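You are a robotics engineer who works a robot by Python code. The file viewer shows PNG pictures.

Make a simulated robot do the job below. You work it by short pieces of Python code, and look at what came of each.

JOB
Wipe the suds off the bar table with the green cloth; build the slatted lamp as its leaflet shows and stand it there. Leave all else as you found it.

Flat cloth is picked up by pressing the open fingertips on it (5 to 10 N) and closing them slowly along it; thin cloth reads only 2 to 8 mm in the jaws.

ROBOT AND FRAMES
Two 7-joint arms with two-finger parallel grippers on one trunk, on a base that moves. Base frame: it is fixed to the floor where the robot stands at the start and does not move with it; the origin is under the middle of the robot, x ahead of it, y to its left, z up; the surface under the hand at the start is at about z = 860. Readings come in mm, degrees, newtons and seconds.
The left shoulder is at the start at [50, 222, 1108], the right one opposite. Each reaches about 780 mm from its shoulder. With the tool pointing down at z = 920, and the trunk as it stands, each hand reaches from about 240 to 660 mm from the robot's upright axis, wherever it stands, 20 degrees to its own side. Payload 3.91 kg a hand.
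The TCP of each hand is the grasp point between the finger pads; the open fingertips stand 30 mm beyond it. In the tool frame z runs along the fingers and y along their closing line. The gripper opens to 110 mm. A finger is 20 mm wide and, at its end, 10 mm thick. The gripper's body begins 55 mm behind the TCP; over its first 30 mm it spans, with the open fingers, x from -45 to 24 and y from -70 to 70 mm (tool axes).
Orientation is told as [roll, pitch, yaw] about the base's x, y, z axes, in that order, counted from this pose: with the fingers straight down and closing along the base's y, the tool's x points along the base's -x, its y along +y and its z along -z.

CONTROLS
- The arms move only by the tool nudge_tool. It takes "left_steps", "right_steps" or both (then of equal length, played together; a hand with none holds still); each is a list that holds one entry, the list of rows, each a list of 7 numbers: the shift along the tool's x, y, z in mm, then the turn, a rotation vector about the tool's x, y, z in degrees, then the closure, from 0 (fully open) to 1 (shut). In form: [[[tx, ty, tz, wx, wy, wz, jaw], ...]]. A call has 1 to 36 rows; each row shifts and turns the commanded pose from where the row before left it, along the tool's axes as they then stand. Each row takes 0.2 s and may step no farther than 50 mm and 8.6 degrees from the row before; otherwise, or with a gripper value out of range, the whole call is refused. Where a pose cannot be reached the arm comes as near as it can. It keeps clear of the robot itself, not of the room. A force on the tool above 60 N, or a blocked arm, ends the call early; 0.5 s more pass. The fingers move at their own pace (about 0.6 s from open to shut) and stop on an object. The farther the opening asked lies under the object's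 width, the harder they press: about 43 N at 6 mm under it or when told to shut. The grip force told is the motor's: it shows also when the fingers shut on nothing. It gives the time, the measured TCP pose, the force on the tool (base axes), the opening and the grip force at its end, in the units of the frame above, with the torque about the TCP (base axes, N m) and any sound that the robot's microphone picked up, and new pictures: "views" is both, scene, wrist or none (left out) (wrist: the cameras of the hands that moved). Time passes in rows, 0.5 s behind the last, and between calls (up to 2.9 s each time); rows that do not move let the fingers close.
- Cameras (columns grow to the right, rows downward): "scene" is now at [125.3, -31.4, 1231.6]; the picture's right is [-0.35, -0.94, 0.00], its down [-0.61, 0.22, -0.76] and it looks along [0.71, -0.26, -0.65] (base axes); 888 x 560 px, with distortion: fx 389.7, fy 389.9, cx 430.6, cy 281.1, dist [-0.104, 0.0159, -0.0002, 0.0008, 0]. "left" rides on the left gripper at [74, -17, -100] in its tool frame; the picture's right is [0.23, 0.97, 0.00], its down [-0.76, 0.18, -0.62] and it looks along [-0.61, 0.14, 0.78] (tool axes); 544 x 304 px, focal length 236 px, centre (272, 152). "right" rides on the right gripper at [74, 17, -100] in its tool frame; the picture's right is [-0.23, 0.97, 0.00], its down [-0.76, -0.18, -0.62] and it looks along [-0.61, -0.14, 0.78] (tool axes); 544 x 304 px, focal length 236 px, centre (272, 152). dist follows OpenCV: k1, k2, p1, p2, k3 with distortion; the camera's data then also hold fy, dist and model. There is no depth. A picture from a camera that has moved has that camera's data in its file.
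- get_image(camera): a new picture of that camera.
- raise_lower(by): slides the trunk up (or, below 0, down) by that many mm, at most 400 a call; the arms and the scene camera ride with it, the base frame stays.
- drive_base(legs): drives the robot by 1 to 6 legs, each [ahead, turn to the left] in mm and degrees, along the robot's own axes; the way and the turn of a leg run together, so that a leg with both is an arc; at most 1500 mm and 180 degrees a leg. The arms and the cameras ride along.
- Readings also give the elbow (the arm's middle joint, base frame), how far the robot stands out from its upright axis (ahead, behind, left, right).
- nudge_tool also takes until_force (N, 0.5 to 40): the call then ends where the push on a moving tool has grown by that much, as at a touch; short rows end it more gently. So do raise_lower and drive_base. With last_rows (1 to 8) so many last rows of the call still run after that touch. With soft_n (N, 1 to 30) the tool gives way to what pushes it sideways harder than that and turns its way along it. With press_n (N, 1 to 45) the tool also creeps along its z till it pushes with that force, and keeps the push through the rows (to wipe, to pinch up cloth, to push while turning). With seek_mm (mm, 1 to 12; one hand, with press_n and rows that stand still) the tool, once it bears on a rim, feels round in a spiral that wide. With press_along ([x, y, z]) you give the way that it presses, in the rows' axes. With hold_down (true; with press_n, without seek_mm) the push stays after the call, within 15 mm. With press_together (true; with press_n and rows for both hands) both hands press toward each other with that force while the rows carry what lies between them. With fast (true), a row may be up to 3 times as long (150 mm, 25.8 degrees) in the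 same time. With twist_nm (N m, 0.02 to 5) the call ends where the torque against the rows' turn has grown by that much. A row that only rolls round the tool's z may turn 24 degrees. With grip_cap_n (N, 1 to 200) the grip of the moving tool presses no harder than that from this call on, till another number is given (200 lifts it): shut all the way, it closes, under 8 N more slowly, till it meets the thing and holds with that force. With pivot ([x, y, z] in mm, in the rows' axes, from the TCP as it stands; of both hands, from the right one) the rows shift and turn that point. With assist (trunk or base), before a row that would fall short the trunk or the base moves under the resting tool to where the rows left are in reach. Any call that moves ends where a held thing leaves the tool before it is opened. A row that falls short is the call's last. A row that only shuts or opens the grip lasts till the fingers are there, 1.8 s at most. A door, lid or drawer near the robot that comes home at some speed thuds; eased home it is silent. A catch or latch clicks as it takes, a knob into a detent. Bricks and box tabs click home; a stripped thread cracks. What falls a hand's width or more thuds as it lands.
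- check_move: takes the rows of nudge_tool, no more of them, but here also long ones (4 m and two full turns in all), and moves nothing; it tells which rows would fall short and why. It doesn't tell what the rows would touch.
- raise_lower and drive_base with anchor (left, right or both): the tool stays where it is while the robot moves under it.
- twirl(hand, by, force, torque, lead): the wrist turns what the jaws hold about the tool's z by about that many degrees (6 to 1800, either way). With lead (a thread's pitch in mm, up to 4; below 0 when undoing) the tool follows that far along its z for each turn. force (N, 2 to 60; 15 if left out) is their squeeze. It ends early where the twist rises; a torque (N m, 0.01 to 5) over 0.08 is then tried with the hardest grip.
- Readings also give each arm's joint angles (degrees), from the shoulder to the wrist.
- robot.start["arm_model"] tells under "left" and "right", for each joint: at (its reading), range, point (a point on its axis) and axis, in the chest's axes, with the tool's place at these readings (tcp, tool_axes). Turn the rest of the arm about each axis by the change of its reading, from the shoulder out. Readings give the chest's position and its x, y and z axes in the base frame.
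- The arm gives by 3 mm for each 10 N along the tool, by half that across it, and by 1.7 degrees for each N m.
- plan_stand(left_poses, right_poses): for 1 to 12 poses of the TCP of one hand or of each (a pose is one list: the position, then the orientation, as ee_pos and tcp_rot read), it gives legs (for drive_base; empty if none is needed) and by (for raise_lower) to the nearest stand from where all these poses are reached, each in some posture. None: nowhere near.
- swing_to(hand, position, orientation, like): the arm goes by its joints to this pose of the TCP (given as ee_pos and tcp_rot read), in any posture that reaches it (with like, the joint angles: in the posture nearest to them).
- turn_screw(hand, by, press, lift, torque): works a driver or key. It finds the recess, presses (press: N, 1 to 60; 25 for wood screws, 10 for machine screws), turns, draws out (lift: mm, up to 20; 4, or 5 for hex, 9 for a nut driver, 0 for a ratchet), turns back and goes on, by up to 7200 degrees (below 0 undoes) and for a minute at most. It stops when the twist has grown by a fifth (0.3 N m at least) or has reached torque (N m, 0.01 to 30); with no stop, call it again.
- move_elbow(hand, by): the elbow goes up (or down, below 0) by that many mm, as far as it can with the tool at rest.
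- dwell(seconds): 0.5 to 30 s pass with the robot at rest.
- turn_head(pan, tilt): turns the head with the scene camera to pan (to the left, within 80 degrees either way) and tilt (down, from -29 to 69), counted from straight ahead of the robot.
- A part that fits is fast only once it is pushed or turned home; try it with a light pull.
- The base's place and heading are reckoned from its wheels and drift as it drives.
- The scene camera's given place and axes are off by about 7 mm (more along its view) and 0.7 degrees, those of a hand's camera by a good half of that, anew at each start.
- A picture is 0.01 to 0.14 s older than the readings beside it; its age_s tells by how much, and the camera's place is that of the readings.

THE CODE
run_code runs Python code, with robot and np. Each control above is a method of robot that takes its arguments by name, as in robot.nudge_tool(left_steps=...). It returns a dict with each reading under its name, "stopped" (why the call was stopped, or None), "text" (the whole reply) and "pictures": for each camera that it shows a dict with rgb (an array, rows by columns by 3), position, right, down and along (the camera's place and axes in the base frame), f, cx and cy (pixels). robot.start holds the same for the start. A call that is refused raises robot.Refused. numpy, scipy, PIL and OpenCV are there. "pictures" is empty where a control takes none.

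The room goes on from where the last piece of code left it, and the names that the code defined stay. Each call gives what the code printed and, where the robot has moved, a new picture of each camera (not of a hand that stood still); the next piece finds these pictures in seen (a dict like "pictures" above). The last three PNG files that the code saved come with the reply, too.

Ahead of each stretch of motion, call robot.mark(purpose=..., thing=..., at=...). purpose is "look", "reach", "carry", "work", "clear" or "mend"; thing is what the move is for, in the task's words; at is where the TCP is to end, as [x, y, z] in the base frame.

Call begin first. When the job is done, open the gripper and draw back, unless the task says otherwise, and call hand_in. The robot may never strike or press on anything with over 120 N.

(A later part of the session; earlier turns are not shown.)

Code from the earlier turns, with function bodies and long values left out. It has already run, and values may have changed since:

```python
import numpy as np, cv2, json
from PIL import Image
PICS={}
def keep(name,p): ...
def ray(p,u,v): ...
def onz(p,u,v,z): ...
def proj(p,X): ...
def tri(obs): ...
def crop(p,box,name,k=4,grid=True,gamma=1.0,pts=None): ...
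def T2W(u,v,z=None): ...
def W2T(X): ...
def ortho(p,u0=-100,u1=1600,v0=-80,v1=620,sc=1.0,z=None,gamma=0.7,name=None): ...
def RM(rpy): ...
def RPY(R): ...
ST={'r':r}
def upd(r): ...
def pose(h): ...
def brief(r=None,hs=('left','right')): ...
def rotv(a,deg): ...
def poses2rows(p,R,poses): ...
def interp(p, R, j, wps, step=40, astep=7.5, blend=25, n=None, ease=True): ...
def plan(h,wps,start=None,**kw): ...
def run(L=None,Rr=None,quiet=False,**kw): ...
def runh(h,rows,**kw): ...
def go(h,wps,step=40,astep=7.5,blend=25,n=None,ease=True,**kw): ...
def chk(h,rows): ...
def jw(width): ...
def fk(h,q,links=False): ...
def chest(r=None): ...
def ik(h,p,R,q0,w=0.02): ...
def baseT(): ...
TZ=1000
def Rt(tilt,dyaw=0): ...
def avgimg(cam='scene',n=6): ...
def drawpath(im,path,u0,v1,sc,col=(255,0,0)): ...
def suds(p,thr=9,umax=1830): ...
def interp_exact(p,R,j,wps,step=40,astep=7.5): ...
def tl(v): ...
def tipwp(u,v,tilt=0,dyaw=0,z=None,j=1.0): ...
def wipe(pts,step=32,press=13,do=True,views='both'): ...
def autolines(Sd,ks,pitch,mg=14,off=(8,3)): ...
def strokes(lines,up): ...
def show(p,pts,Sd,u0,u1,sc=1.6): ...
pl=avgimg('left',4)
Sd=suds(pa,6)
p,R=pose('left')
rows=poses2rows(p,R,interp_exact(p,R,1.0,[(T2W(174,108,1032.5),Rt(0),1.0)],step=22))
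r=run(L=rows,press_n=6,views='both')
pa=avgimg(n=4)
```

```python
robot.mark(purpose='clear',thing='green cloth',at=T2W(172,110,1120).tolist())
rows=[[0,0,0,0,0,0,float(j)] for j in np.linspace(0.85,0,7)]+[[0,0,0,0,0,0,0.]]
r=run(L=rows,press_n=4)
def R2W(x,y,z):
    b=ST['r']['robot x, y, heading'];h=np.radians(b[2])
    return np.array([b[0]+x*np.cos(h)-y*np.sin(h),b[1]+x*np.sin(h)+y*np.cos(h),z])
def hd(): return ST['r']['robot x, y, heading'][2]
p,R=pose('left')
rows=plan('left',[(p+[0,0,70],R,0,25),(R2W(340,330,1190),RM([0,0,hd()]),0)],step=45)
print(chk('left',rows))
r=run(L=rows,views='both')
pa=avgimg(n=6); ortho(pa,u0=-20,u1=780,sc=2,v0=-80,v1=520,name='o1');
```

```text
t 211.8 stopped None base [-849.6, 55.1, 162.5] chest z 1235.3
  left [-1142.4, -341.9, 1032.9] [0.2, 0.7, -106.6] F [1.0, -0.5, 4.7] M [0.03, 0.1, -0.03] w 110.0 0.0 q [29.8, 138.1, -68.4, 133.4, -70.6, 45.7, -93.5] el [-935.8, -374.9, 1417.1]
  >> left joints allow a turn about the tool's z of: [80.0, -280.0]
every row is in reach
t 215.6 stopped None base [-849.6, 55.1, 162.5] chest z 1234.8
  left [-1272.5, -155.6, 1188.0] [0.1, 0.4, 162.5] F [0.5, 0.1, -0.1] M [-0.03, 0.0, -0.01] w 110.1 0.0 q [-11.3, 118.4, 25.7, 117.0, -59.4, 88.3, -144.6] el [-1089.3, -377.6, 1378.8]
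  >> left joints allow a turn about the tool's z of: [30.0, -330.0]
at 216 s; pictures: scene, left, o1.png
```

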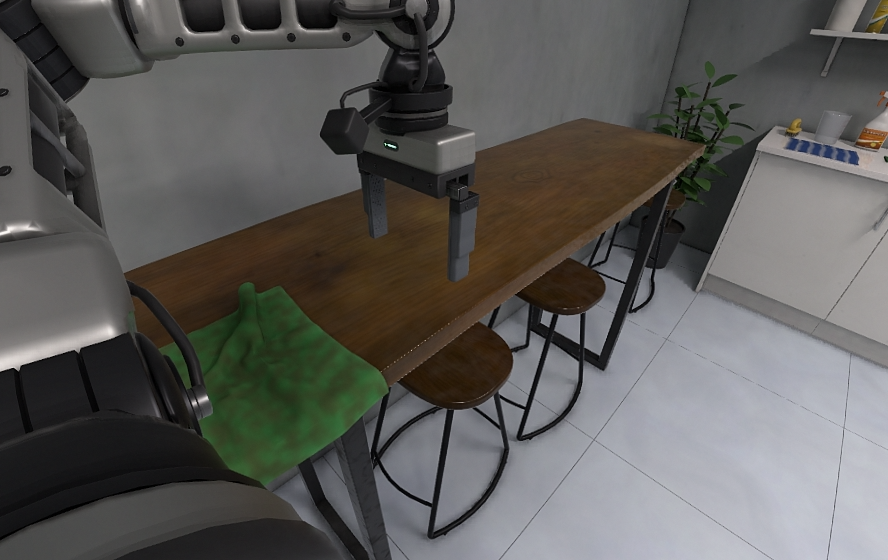

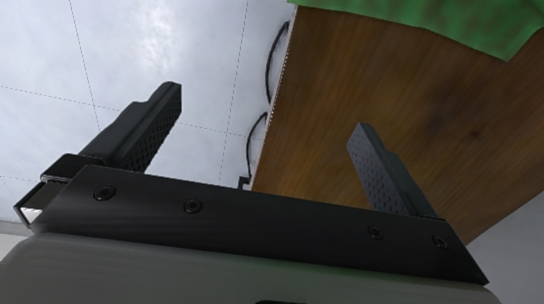

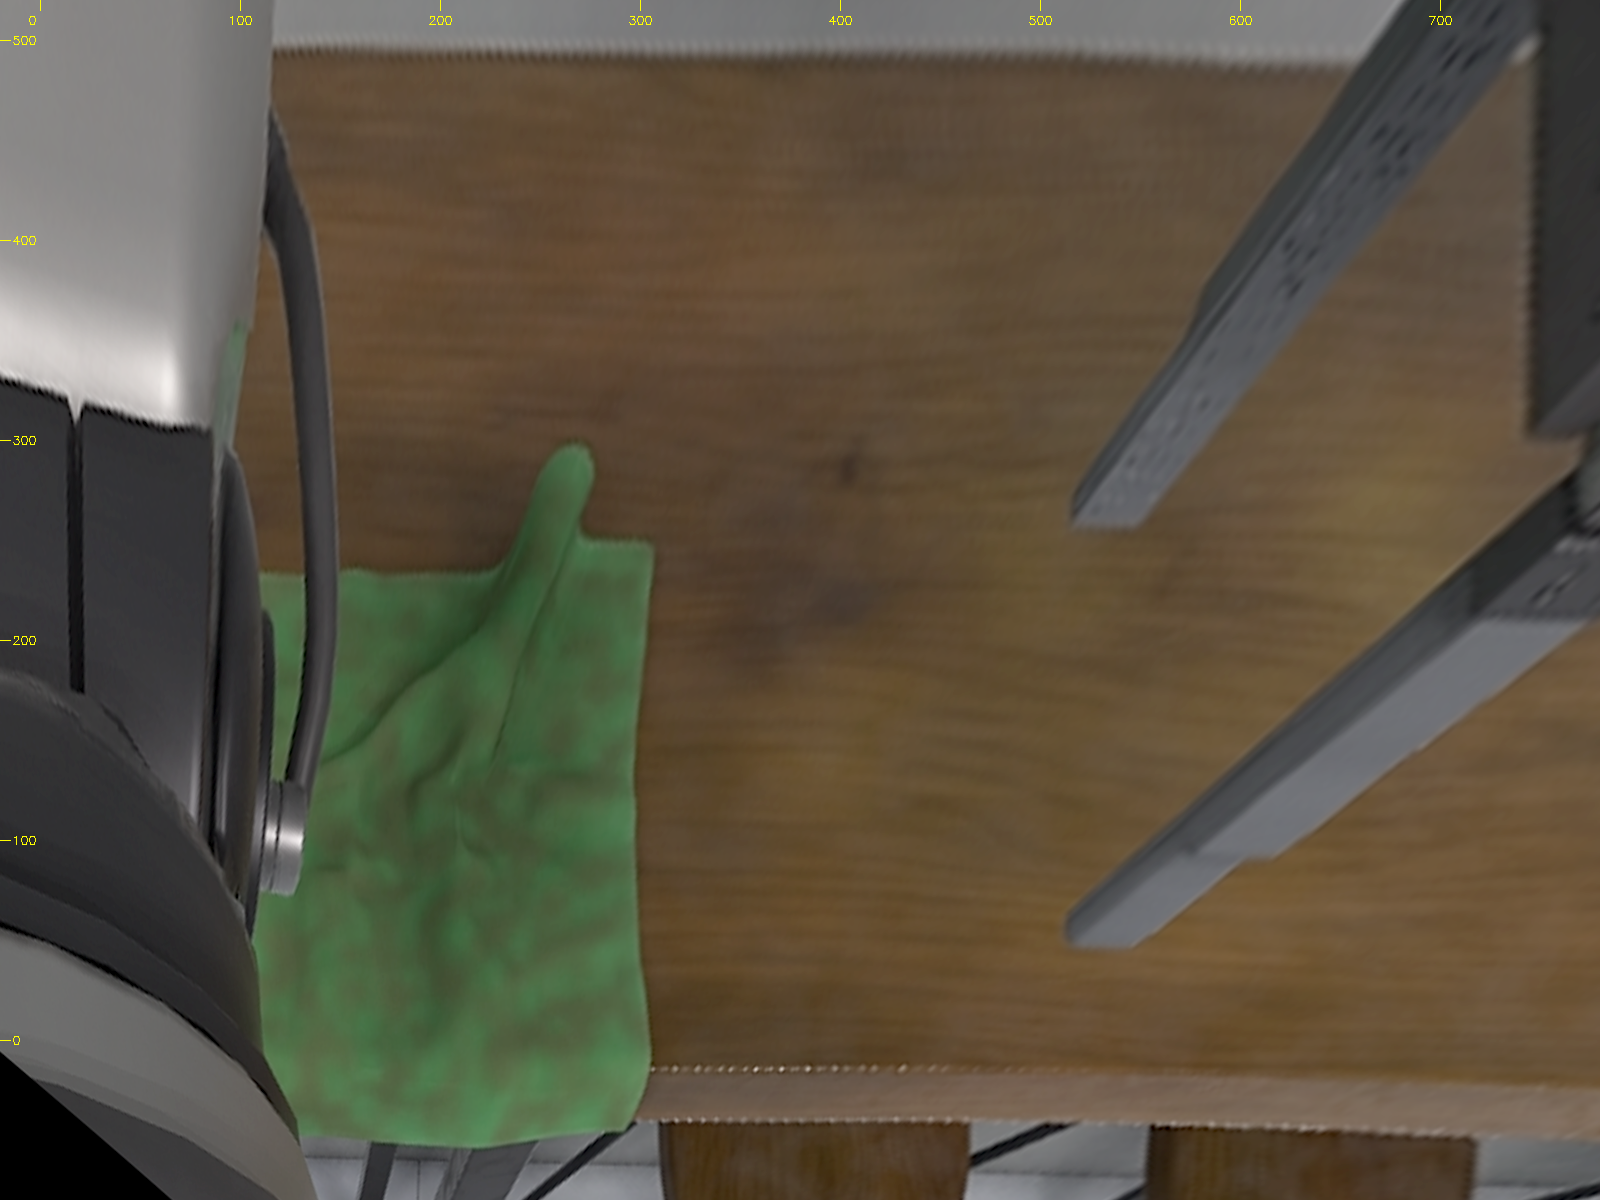

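```python
BA=np.radians(-16.2); BX=np.array([np.cos(BA),np.sin(BA),0]); BY=np.array([-np.sin(BA),np.cos(BA),0])
def B2W(x,y,z): return x*BX+y*BY+np.array([0,0,z])
def W2B(X): X=np.array(X); return np.array([X@BX,X@BY,X[2]])
def baseB():
    b=ST['r']['robot x, y, heading']; w=W2B([b[0],b[1],0]); return np.array([w[0],w[1],(b[2]-np.degrees(BA)+180)%360-180])
def wrap(a): return (a+180)%360-180
b=baseB(); print(b)
tgt=np.array([60,80]); d=tgt-b[:2]; ch=np.degrees(np.arctan2(d[1],d[0])); L=np.linalg.norm(d)
turn1=wrap(2*ch-b[2]); arc=-2*ch; La=L*np.radians(abs(ch))/np.sin(np.radians(abs(ch)))
print(ch,turn1,arc,La)
robot.mark(purpose='reach',thing='lamp parts on the workbench',at=B2W(400,410,1188).tolist())
r=upd(robot.turn_head(pan=0,tilt=42))
r=upd(robot.drive_base(legs=[[0,float(turn1)],[float(La),float(arc)]])); brief(); print(baseB())
pa=avgimg(); PICS['w1']=pa; crop(pa,(0,0,888,560),'c1',2);
```

```text
[-831.2 -184.1  178.7]
16.50720787744354 -145.68558424511292 -33.01441575488708 942.5353860283142
t 228.2 stopped None base [85.4, 55.2, -17.2] chest z 1234.9
  left [502.6, 270.9, 1187.5] [0.2, 0.5, -17.1] F [0.2, -0.7, 0.3] M [0.03, 0.01, -0.01] w 110.1 0.0 q [-11.5, 118.6, 25.7, 117.0, -59.3, 88.2, -144.6] el [317.4, 487.0, 1380.9]
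  right [334.3, -336.5, 1143.3] [0.1, 0.1, -16.8] F [0.8, -0.1, -0.1] M [0.0, 0.05, -0.02] w 110.1 0.1 q [-19.9, 121.6, 26.1, 119.7, -62.5, 78.2, -140.5] el [67.4, -428.0, 1382.5]
[66.6 76.8 -1. ]
at 228 s; pictures: scene, right, left, c1.png
```

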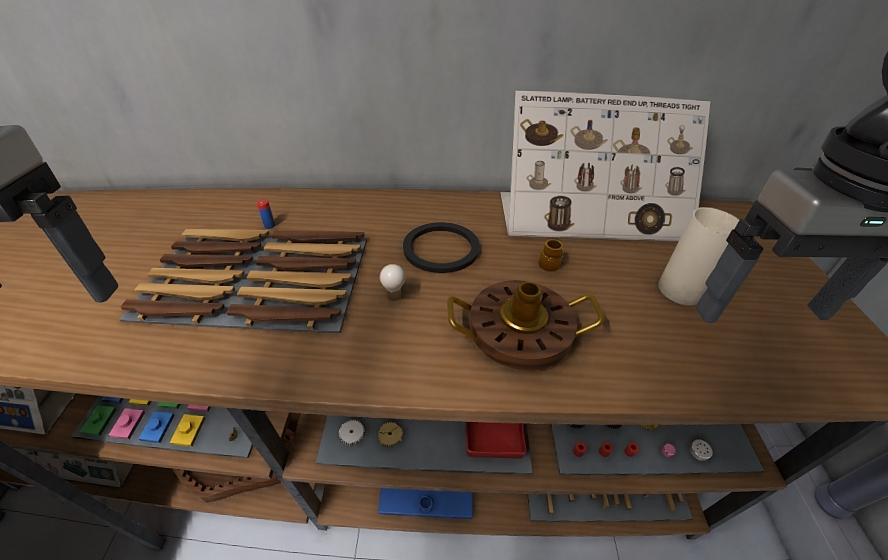

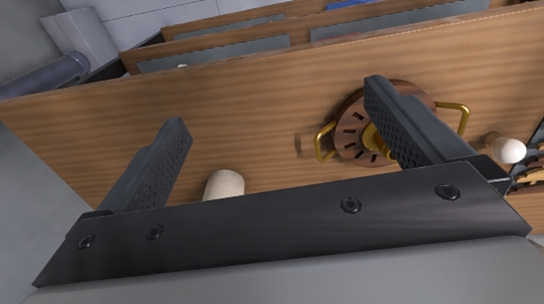

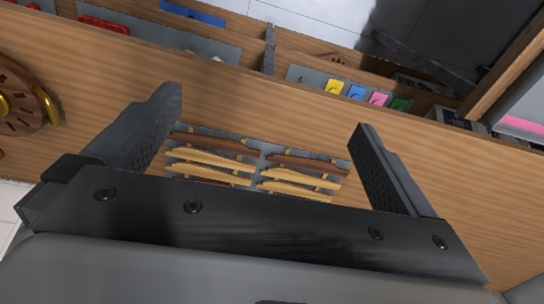

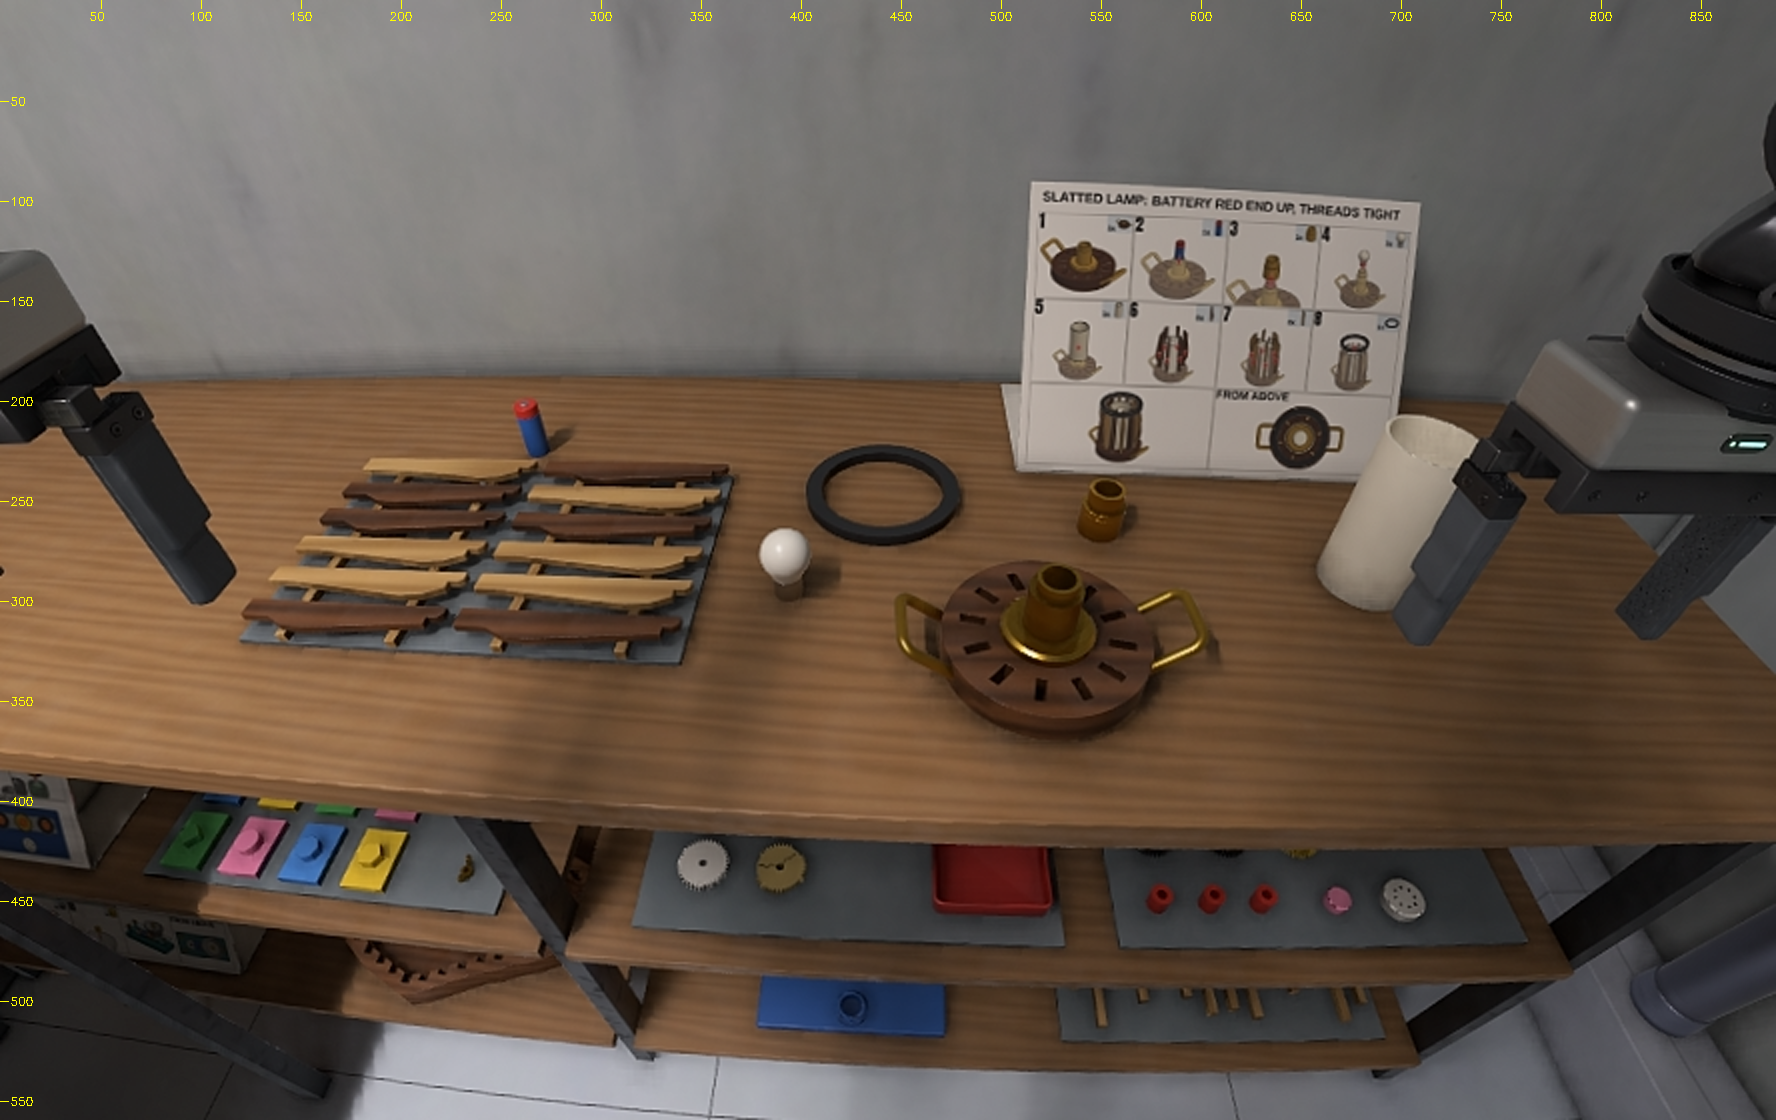

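```python
pa=avgimg(n=16); PICS['w1']=pa
crop(pa,(110,190,380,340),'c1',6,gamma=0.75)
crop(pa,(505,85,715,245),'c2',7,gamma=0.9)
crop(pa,(370,210,620,380),'c3',6,gamma=0.7)
for n,uv in dict(bat=(269,226),mat1=(120,320),mat2=(340,332),mat3=(367,239),ring=(441,249),bulb=(394,295),sock=(550,264),tube=(685,287),base=(523,340),e1=(0,378),e2=(450,408),e3=(880,411),back=(400,190),leaf=(508,236),leaf2=(690,241)).items(): print(n,W2B(onz(pa,*uv,860)))
```

```text
bat [942.7 445.5 860. ]
mat1 [646.3 642.6 860. ]
mat2 [621.6 225.1 860. ]
mat3 [886.5 209.3 860. ]
ring [848.7  49.2 860. ]
bulb [710.4 139.5 860. ]
sock [ 797.6 -170.4  860. ]
tube [ 726.1 -426.4  860. ]
base [601.7 -78.6 860. ]
e1 [512.2 793.4 860. ]
e2 [479.6  47.  860. ]
e3 [ 440.2 -620.7  860. ]
back [1103.3  148.4  860. ]
leaf [895.1 -99.9 860. ]
leaf2 [ 879.  -518.9  860. ]
at 228 s; pictures: c1.png, c2.png, c3.png
```

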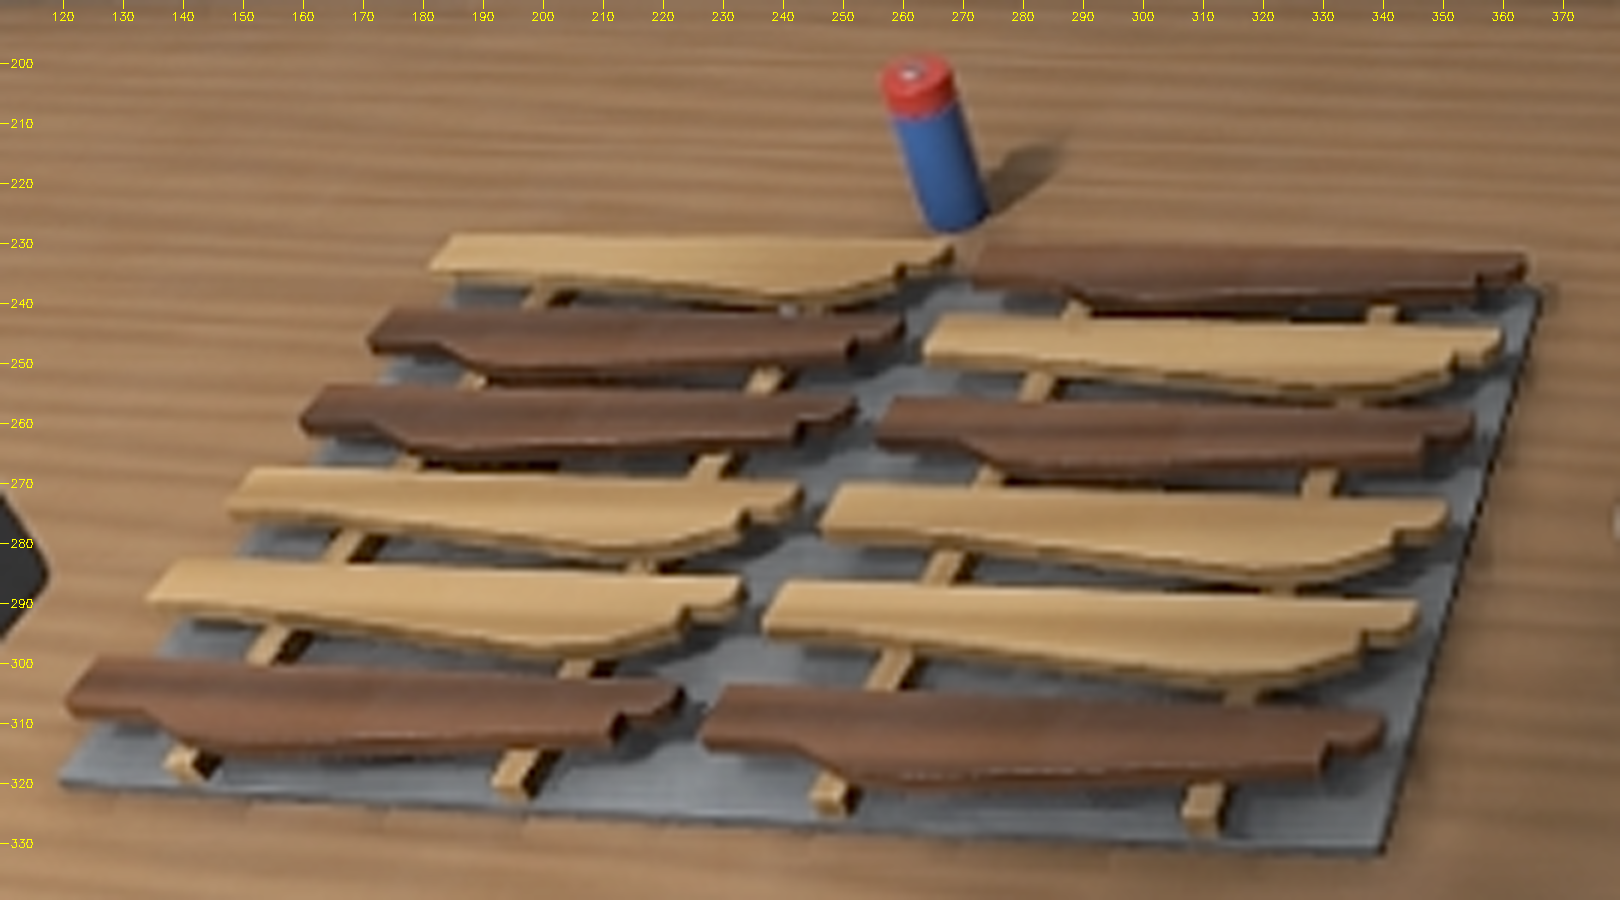

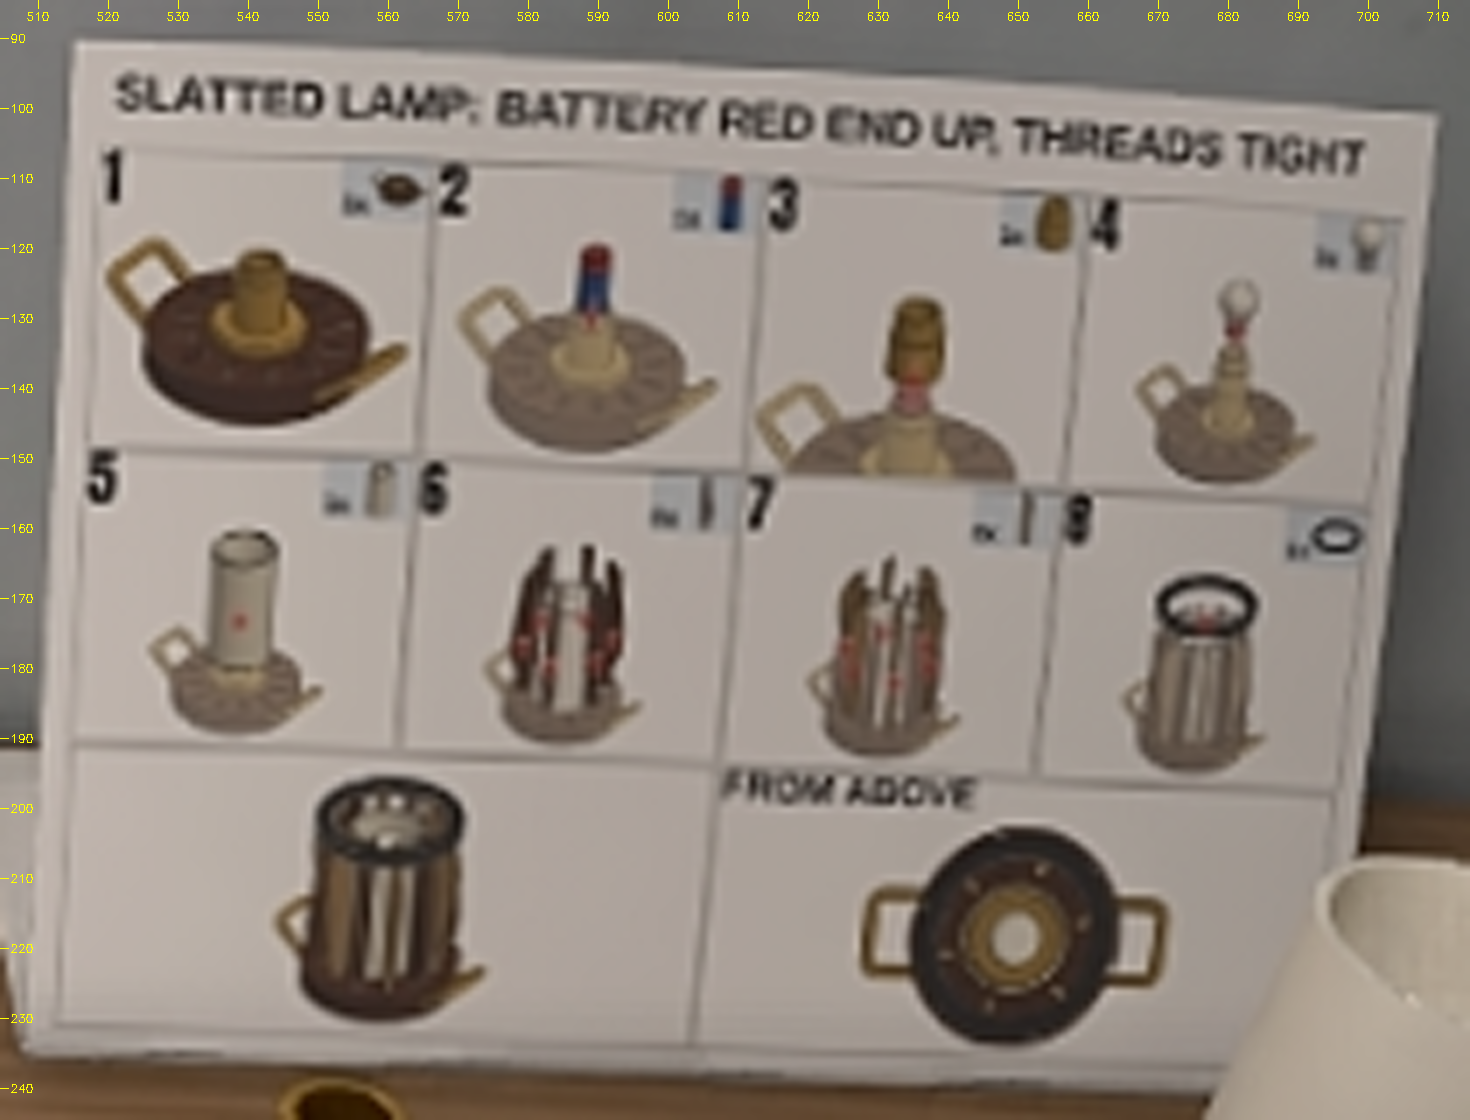

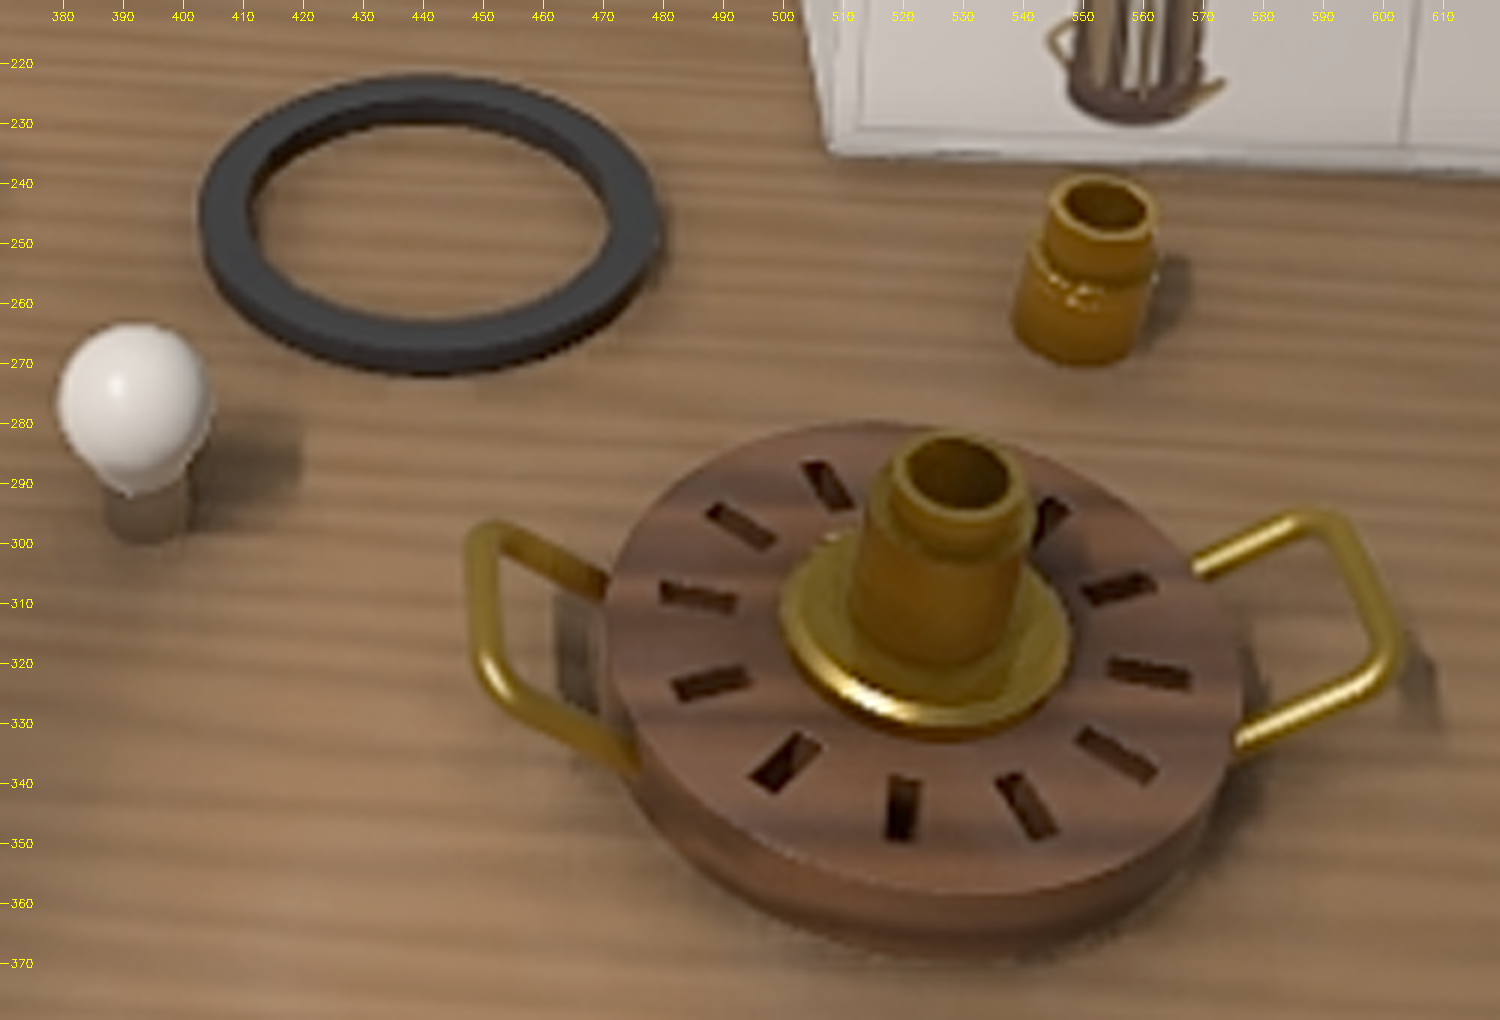

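```python
import time
def probe(x,y,z,yaw=180,h='right'):
    t=time.time()
    P=R2W(x,y,z).tolist()+[0,0,float(wrap(hd()+yaw))]
    o=robot.plan_stand(**{h+'_poses':[P]})
    return {k:v for k,v in o.items() if k in('legs','by')} if o else o, round(time.time()-t,1), (o or {}).get('text')
for (x,y,z) in [(420,-150,200),(340,-150,200),(280,-150,200),(220,-150,200),(220,-150,400)]:
    print((x,y,z),probe(x,y,z,yaw=0))
```

```text
(420, -150, 200) ({'legs': [[0.0, 45.0], [106.1, 0.0], [0.0, -15.0]], 'by': -400.0}, 0.3, 'legs: [[0.0, 45.0], [106.1, 0.0], [0.0, -15.0]]\nby: -400.0')
(340, -150, 200) ({'legs': [[0.0, 63.4], [167.7, 0.0], [0.0, -48.4]], 'by': -400.0}, 0.3, 'legs: [[0.0, 63.4], [167.7, 0.0], [0.0, -48.4]]\nby: -400.0')
(280, -150, 200) ({'legs': [[0.0, -90.0], [-150.0, 0.0], [0.0, 105.0]], 'by': -400.0}, 0.3, 'legs: [[0.0, -90.0], [-150.0, 0.0], [0.0, 105.0]]\nby: -400.0')
(220, -150, 200) ({'legs': [[0.0, 71.6], [237.2, 0.0], [0.0, -71.6]], 'by': -400.0}, 0.3, 'legs: [[0.0, 71.6], [237.2, 0.0], [0.0, -71.6]]\nby: -400.0')
(220, -150, 400) ({'legs': [[0.0, -90.0], [-150.0, 0.0], [0.0, 90.0]], 'by': -300.0}, 0.3, 'legs: [[0.0, -90.0], [-150.0, 0.0], [0.0, 90.0]]\nby: -300.0')
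at 228 s; pictures: scene
```

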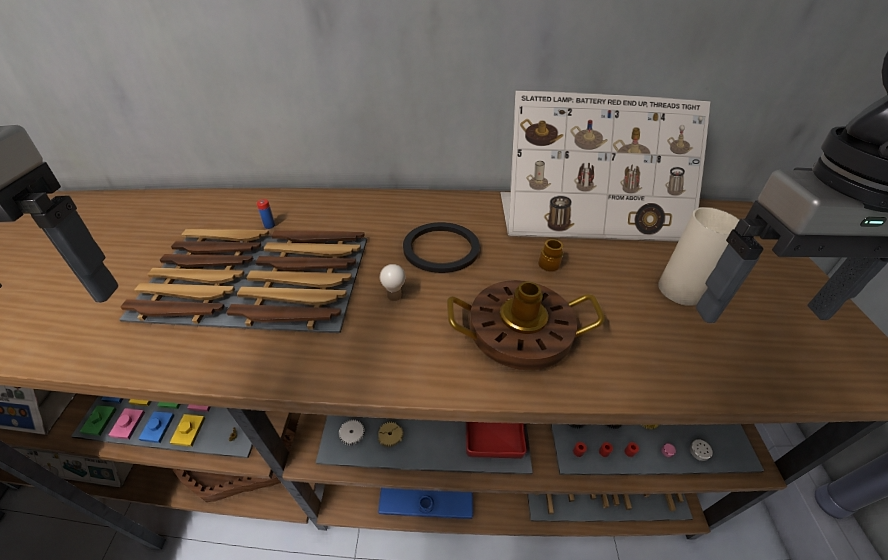

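```python
LOG=[]
def snap(name,cams=('scene',),n=6):
    out={}
    for c in cams:
        p=avgimg(c,n); p['r']={k:v for k,v in ST['r'].items() if k not in('pictures','text')}; p['cam']=c; PICS[name+'_'+c[0]]=p; out[c]=p
    LOG.append(name); return out
PICS['w1_s']=dict(PICS['w1'],r={k:v for k,v in ST['r'].items() if k not in('pictures','text')},cam='scene')
snap('w1b',('left','right'))
robot.mark(purpose='look',thing='gap between the base and the workbench',at=R2W(345,-250,1143).tolist())
r=go('right',[(R2W(345,-250,1143),RM([0,22,hd()]),0)])
o=snap('w2',('scene','right')); crop(o['right'],(0,0,544,304),'c1',3,gamma=0.7);
```

```text
t 229.4 stopped None base [85.7, 55.1, -17.2] chest z 1235.1
  right [341.2, -284.7, 1143.2] [-0.1, 21.6, -17.3] F [-0.7, -0.2, 0.5] M [0.0, 0.01, 0.01] w 110.1 0.0 q [-37.1, 135.7, 36.6, 108.1, -44.3, 88.0, -141.0] el [151.2, -403.6, 1400.8]
  >> right joints allow a turn about the tool's z of: [320.0, -40.0]
at 229 s; pictures: scene, right, c1.png
```

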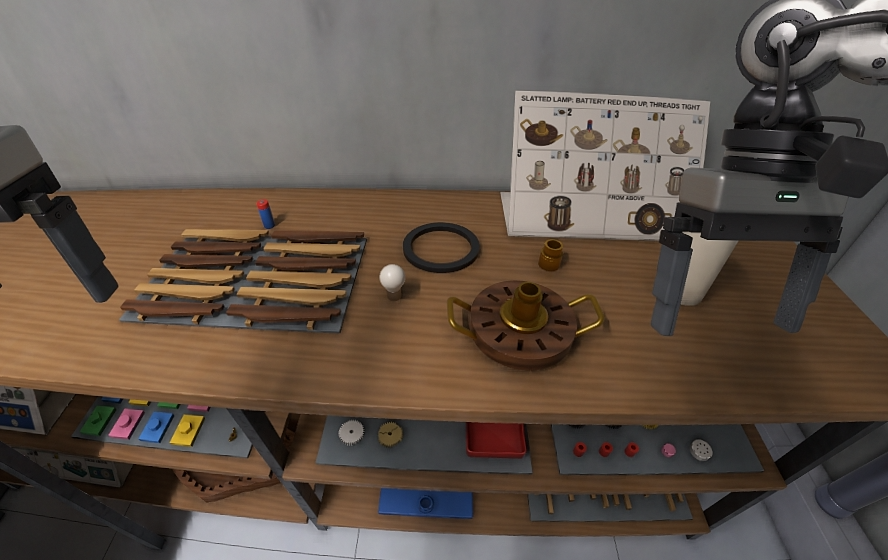

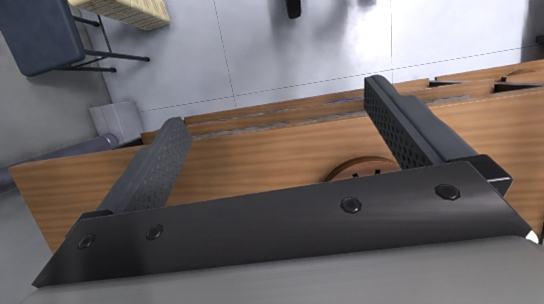

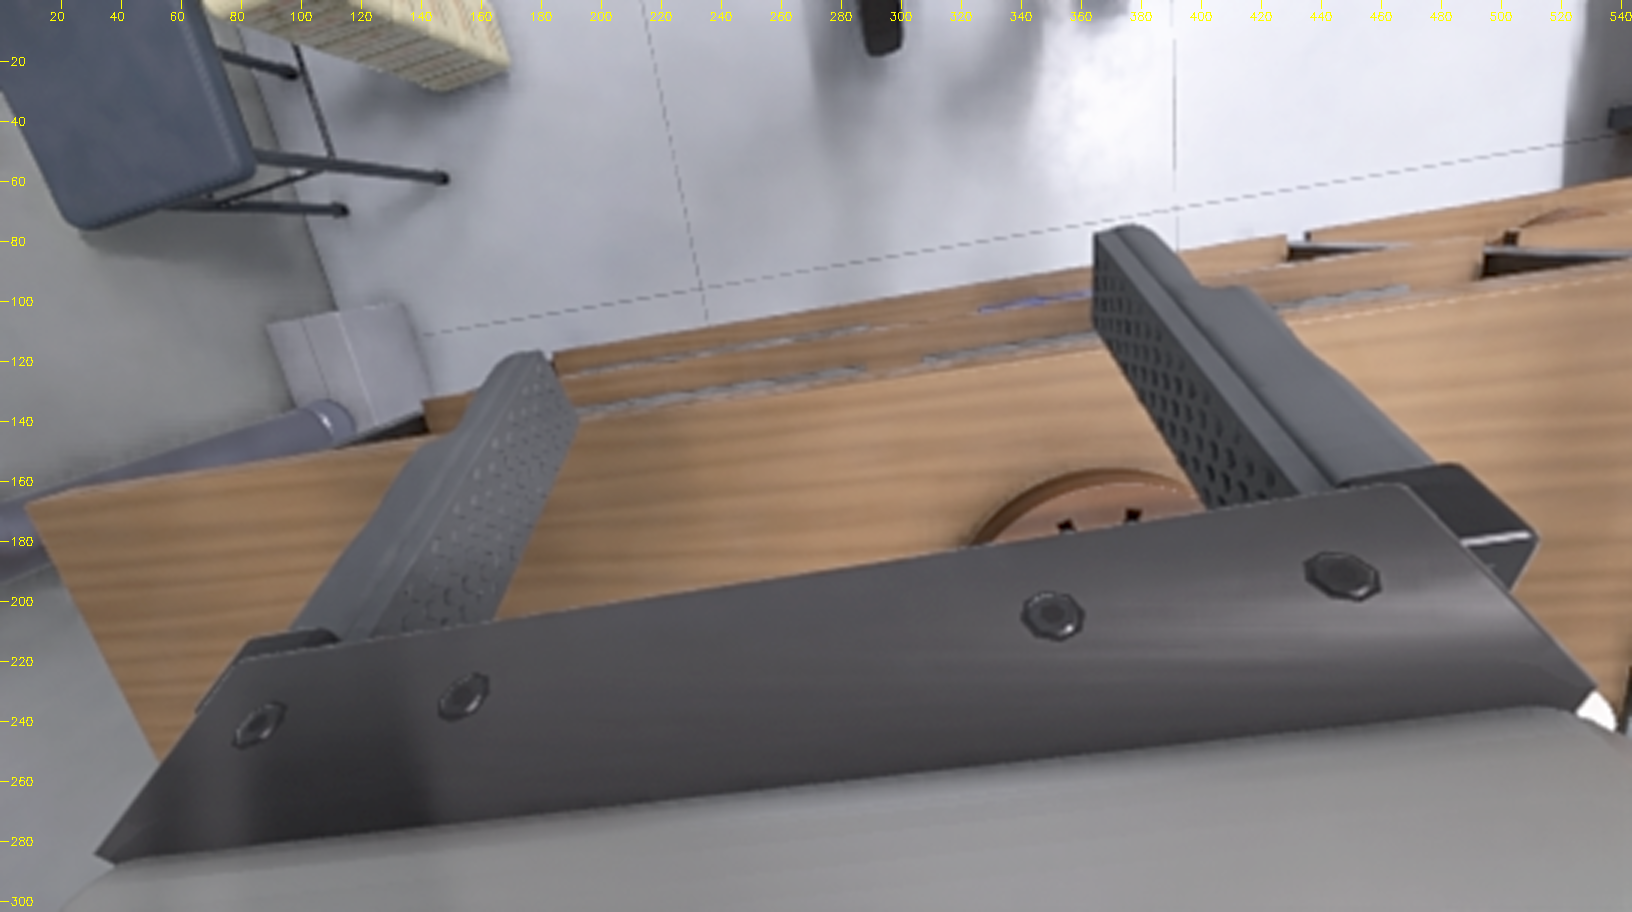

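```python
def W2R(X):
    b=ST['r']['robot x, y, heading'];h=np.radians(b[2]);d=np.array(X)-[b[0],b[1],0]
    return np.array([d[0]*np.cos(h)+d[1]*np.sin(h),-d[0]*np.sin(h)+d[1]*np.cos(h),d[2]])
p=PICS['w2_r']
print('cam',W2R(p['position']))
for z in (0,100,200,400,600):
    print(z,'wheel',W2R(onz(p,294,18,z)),W2R(onz(p,287,5,z)),W2R(onz(p,300,5,z)),'top edge',W2R(onz(p,340,0,z)),W2R(onz(p,420,0,z)))
for z in (150,250,350): print('low shelf',z,W2R(onz(p,184,117,z)),W2R(onz(p,428,78,z)), W2R(onz(PICS['w1'],709,532,z)))
print('edge',W2R(onz(p,10,168,860)),W2R(onz(p,300,125,860)),W2R(onz(p,530,92,860)))
X,e=tri([(p,184,117),(PICS['w1'],709,532)]); print(W2R(X),e)
X,e=tri([(p,141,133),(PICS['w1'],786,485)]); print(W2R(X),e)
print(ST['r']['stands out'])
```

```text
cam [ 313.3 -232.4 1263.6]
0 wheel [  48.2 -178.9    0. ] [ -12.6 -200.7    0. ] [   1.5 -141.8    0. ] top edge [24.2 39.   0. ] [106.5 380.7   0. ]
100 wheel [  69.2 -183.1  100. ] [  13.2 -203.2  100. ] [  26.2 -149.   100. ] top edge [ 47.1  17.6 100. ] [122.9 332.2 100. ]
200 wheel [  90.2 -187.4  200. ] [  39.  -205.7  200. ] [  50.9 -156.2  200. ] top edge [ 70.   -3.9 200. ] [139.2 283.6 200. ]
400 wheel [ 132.1 -195.9  400. ] [  90.6 -210.8  400. ] [ 100.2 -170.5  400. ] top edge [115.7 -46.9 400. ] [172.  186.6 400. ]
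600 wheel [ 174.1 -204.3  600. ] [ 142.2 -215.8  600. ] [ 149.6 -184.8  600. ] top edge [161.5 -89.9 600. ] [204.7  89.6 600. ]
low shelf 150 [ 380.6 -786.8  150. ] [435.6 329.1 150. ] [ 404.7 -790.6  150. ]
low shelf 250 [ 374.5 -737.1  250. ] [424.6 278.7 250. ] [ 381.7 -724.9  250. ]
low shelf 350 [ 368.5 -687.3  350. ] [413.7 228.3 350. ] [ 358.8 -659.2  350. ]
edge [ 364.3 -828.6  860. ] [ 391.7 -235.5  860. ] [409.7 115.3 860. ]
[ 379.  -733.8  245.3] [6.568424637591525, 6.568424637591608]
[ 377.2 -720.5  580.6] [4.4471351838306505, 4.447135183830635]
[472.0, 293.0, 553.0, 496.0]
at 229 s; pictures: none, as the robot has not moved
```

```python
p=PICS['b3']; b0=np.array([-1224.1,293.6,0]); h0=np.radians(-105.8)
def loc(X): d=X-b0; return np.array([d[0]*np.cos(h0)+d[1]*np.sin(h0),-d[0]*np.sin(h0)+d[1]*np.cos(h0),d[2]])
print('cam',loc(p['position']))
for z in (1250,1100,900,860,580,250): print(z,[loc(onz(p,u,v,z)) for u,v in [(110,308),(430,366),(500,377),(800,425)]])
p=PICS['w1']
E=[onz(p,u,v,860) for u,v in [(0,378),(450,408),(880,411)]]
crop(p,(0,360,888,440),'c1',2)
d=E[0]-E[2]; BA=np.arctan2(d[1],d[0])-np.pi/2; print(np.degrees(BA))
BX=np.array([np.cos(BA),np.sin(BA),0]); BY=np.array([-np.sin(BA),np.cos(BA),0])
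lc=onz(p,523,319,888); BO=BX*(np.mean([e@BX for e in E]))+BY*(lc@BY)
def B2W(x,y,z): return BO+x*BX+y*BY+np.array([0,0,z])
def W2B(X): X=np.array(X)-BO; return np.array([X@BX,X@BY,X[2]])
print([W2B(e) for e in E],W2B(lc),baseB())
def orthoB(p,x0,x1,y0,y1,z,sc=3,gamma=0.75,name=None,st=20):
    xs=np.arange(x1,x0,-1/sc); ys=np.arange(y1,y0,-1/sc)
    Yg,Xg=np.meshgrid(ys,xs)
    X=BO+Xg.reshape(-1,1)*BX+Yg.reshape(-1,1)*BY+np.array([0,0,z])
    q=proj(p,X).reshape(Xg.shape+(2,)).astype(np.float32)
    im=cv2.remap(p['rgb'],q[...,0],q[...,1],cv2.INTER_CUBIC)
    im=(255*(im/255.)**gamma).astype(np.uint8).copy()
    for y in range(int(np.ceil(y0/st)*st),int(y1),st):
        c=int(round((y1-y)*sc)); cv2.line(im,(c,0),(c,10),(255,255,0),1); cv2.putText(im,str(y),(c-12,24),0,0.4,(255,255,0),1)
    for x in range(int(np.ceil(x0/st)*st),int(x1),st):
        c=int(round((x1-x)*sc)); cv2.line(im,(0,c),(10,c),(255,255,0),1); cv2.putText(im,str(x),(12,c+4),0,0.4,(255,255,0),1)
    if name: Image.fromarray(im).save(name+'.png')
    return im
orthoB(p,110,470,270,760,876,sc=3.2,name='o1');
```

```text
cam [ 103.1    9.8 1322.8]
1250 [array([ 113.9,   80.5, 1250. ]), array([ 115.2,   12. , 1250. ]), array([ 115.4,   -1.1, 1250. ]), array([ 115.1,  -60.5, 1250. ])]
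1100 [array([ 136.1,  226.4, 1100. ]), array([ 140. ,   16.8, 1100. ]), array([ 140.8,  -23.3, 1100. ]), array([ 139.7, -205.4, 1100. ])]
900 [array([165.6, 420.8, 900. ]), array([173.1,  23. , 900. ]), array([174.5, -53. , 900. ]), array([ 172.6, -398.5,  900. ])]
860 [array([171.5, 459.7, 860. ]), array([179.7,  24.3, 860. ]), array([181.3, -59. , 860. ]), array([ 179.2, -437.1,  860. ])]
580 [array([212.9, 731.9, 580. ]), array([226.1,  33.1, 580. ]), array([ 228.6, -100.6,  580. ]), array([ 225.1, -707.4,  580. ])]
250 [array([ 261.7, 1052.8,  250. ]), array([280.7,  43.5, 250. ]), array([ 284.3, -149.6,  250. ]), array([  279.4, -1026.1,   250. ])]
-19.113639258357622
[array([ -1.8, 864.6, 860. ]), array([  3.6, 117.5, 860. ]), array([  -1.8, -551.3,  860. ])] [152.9   0.  888. ] [-410.1  126.3    1.9]
at 229 s; pictures: c1.png, o1.png
```

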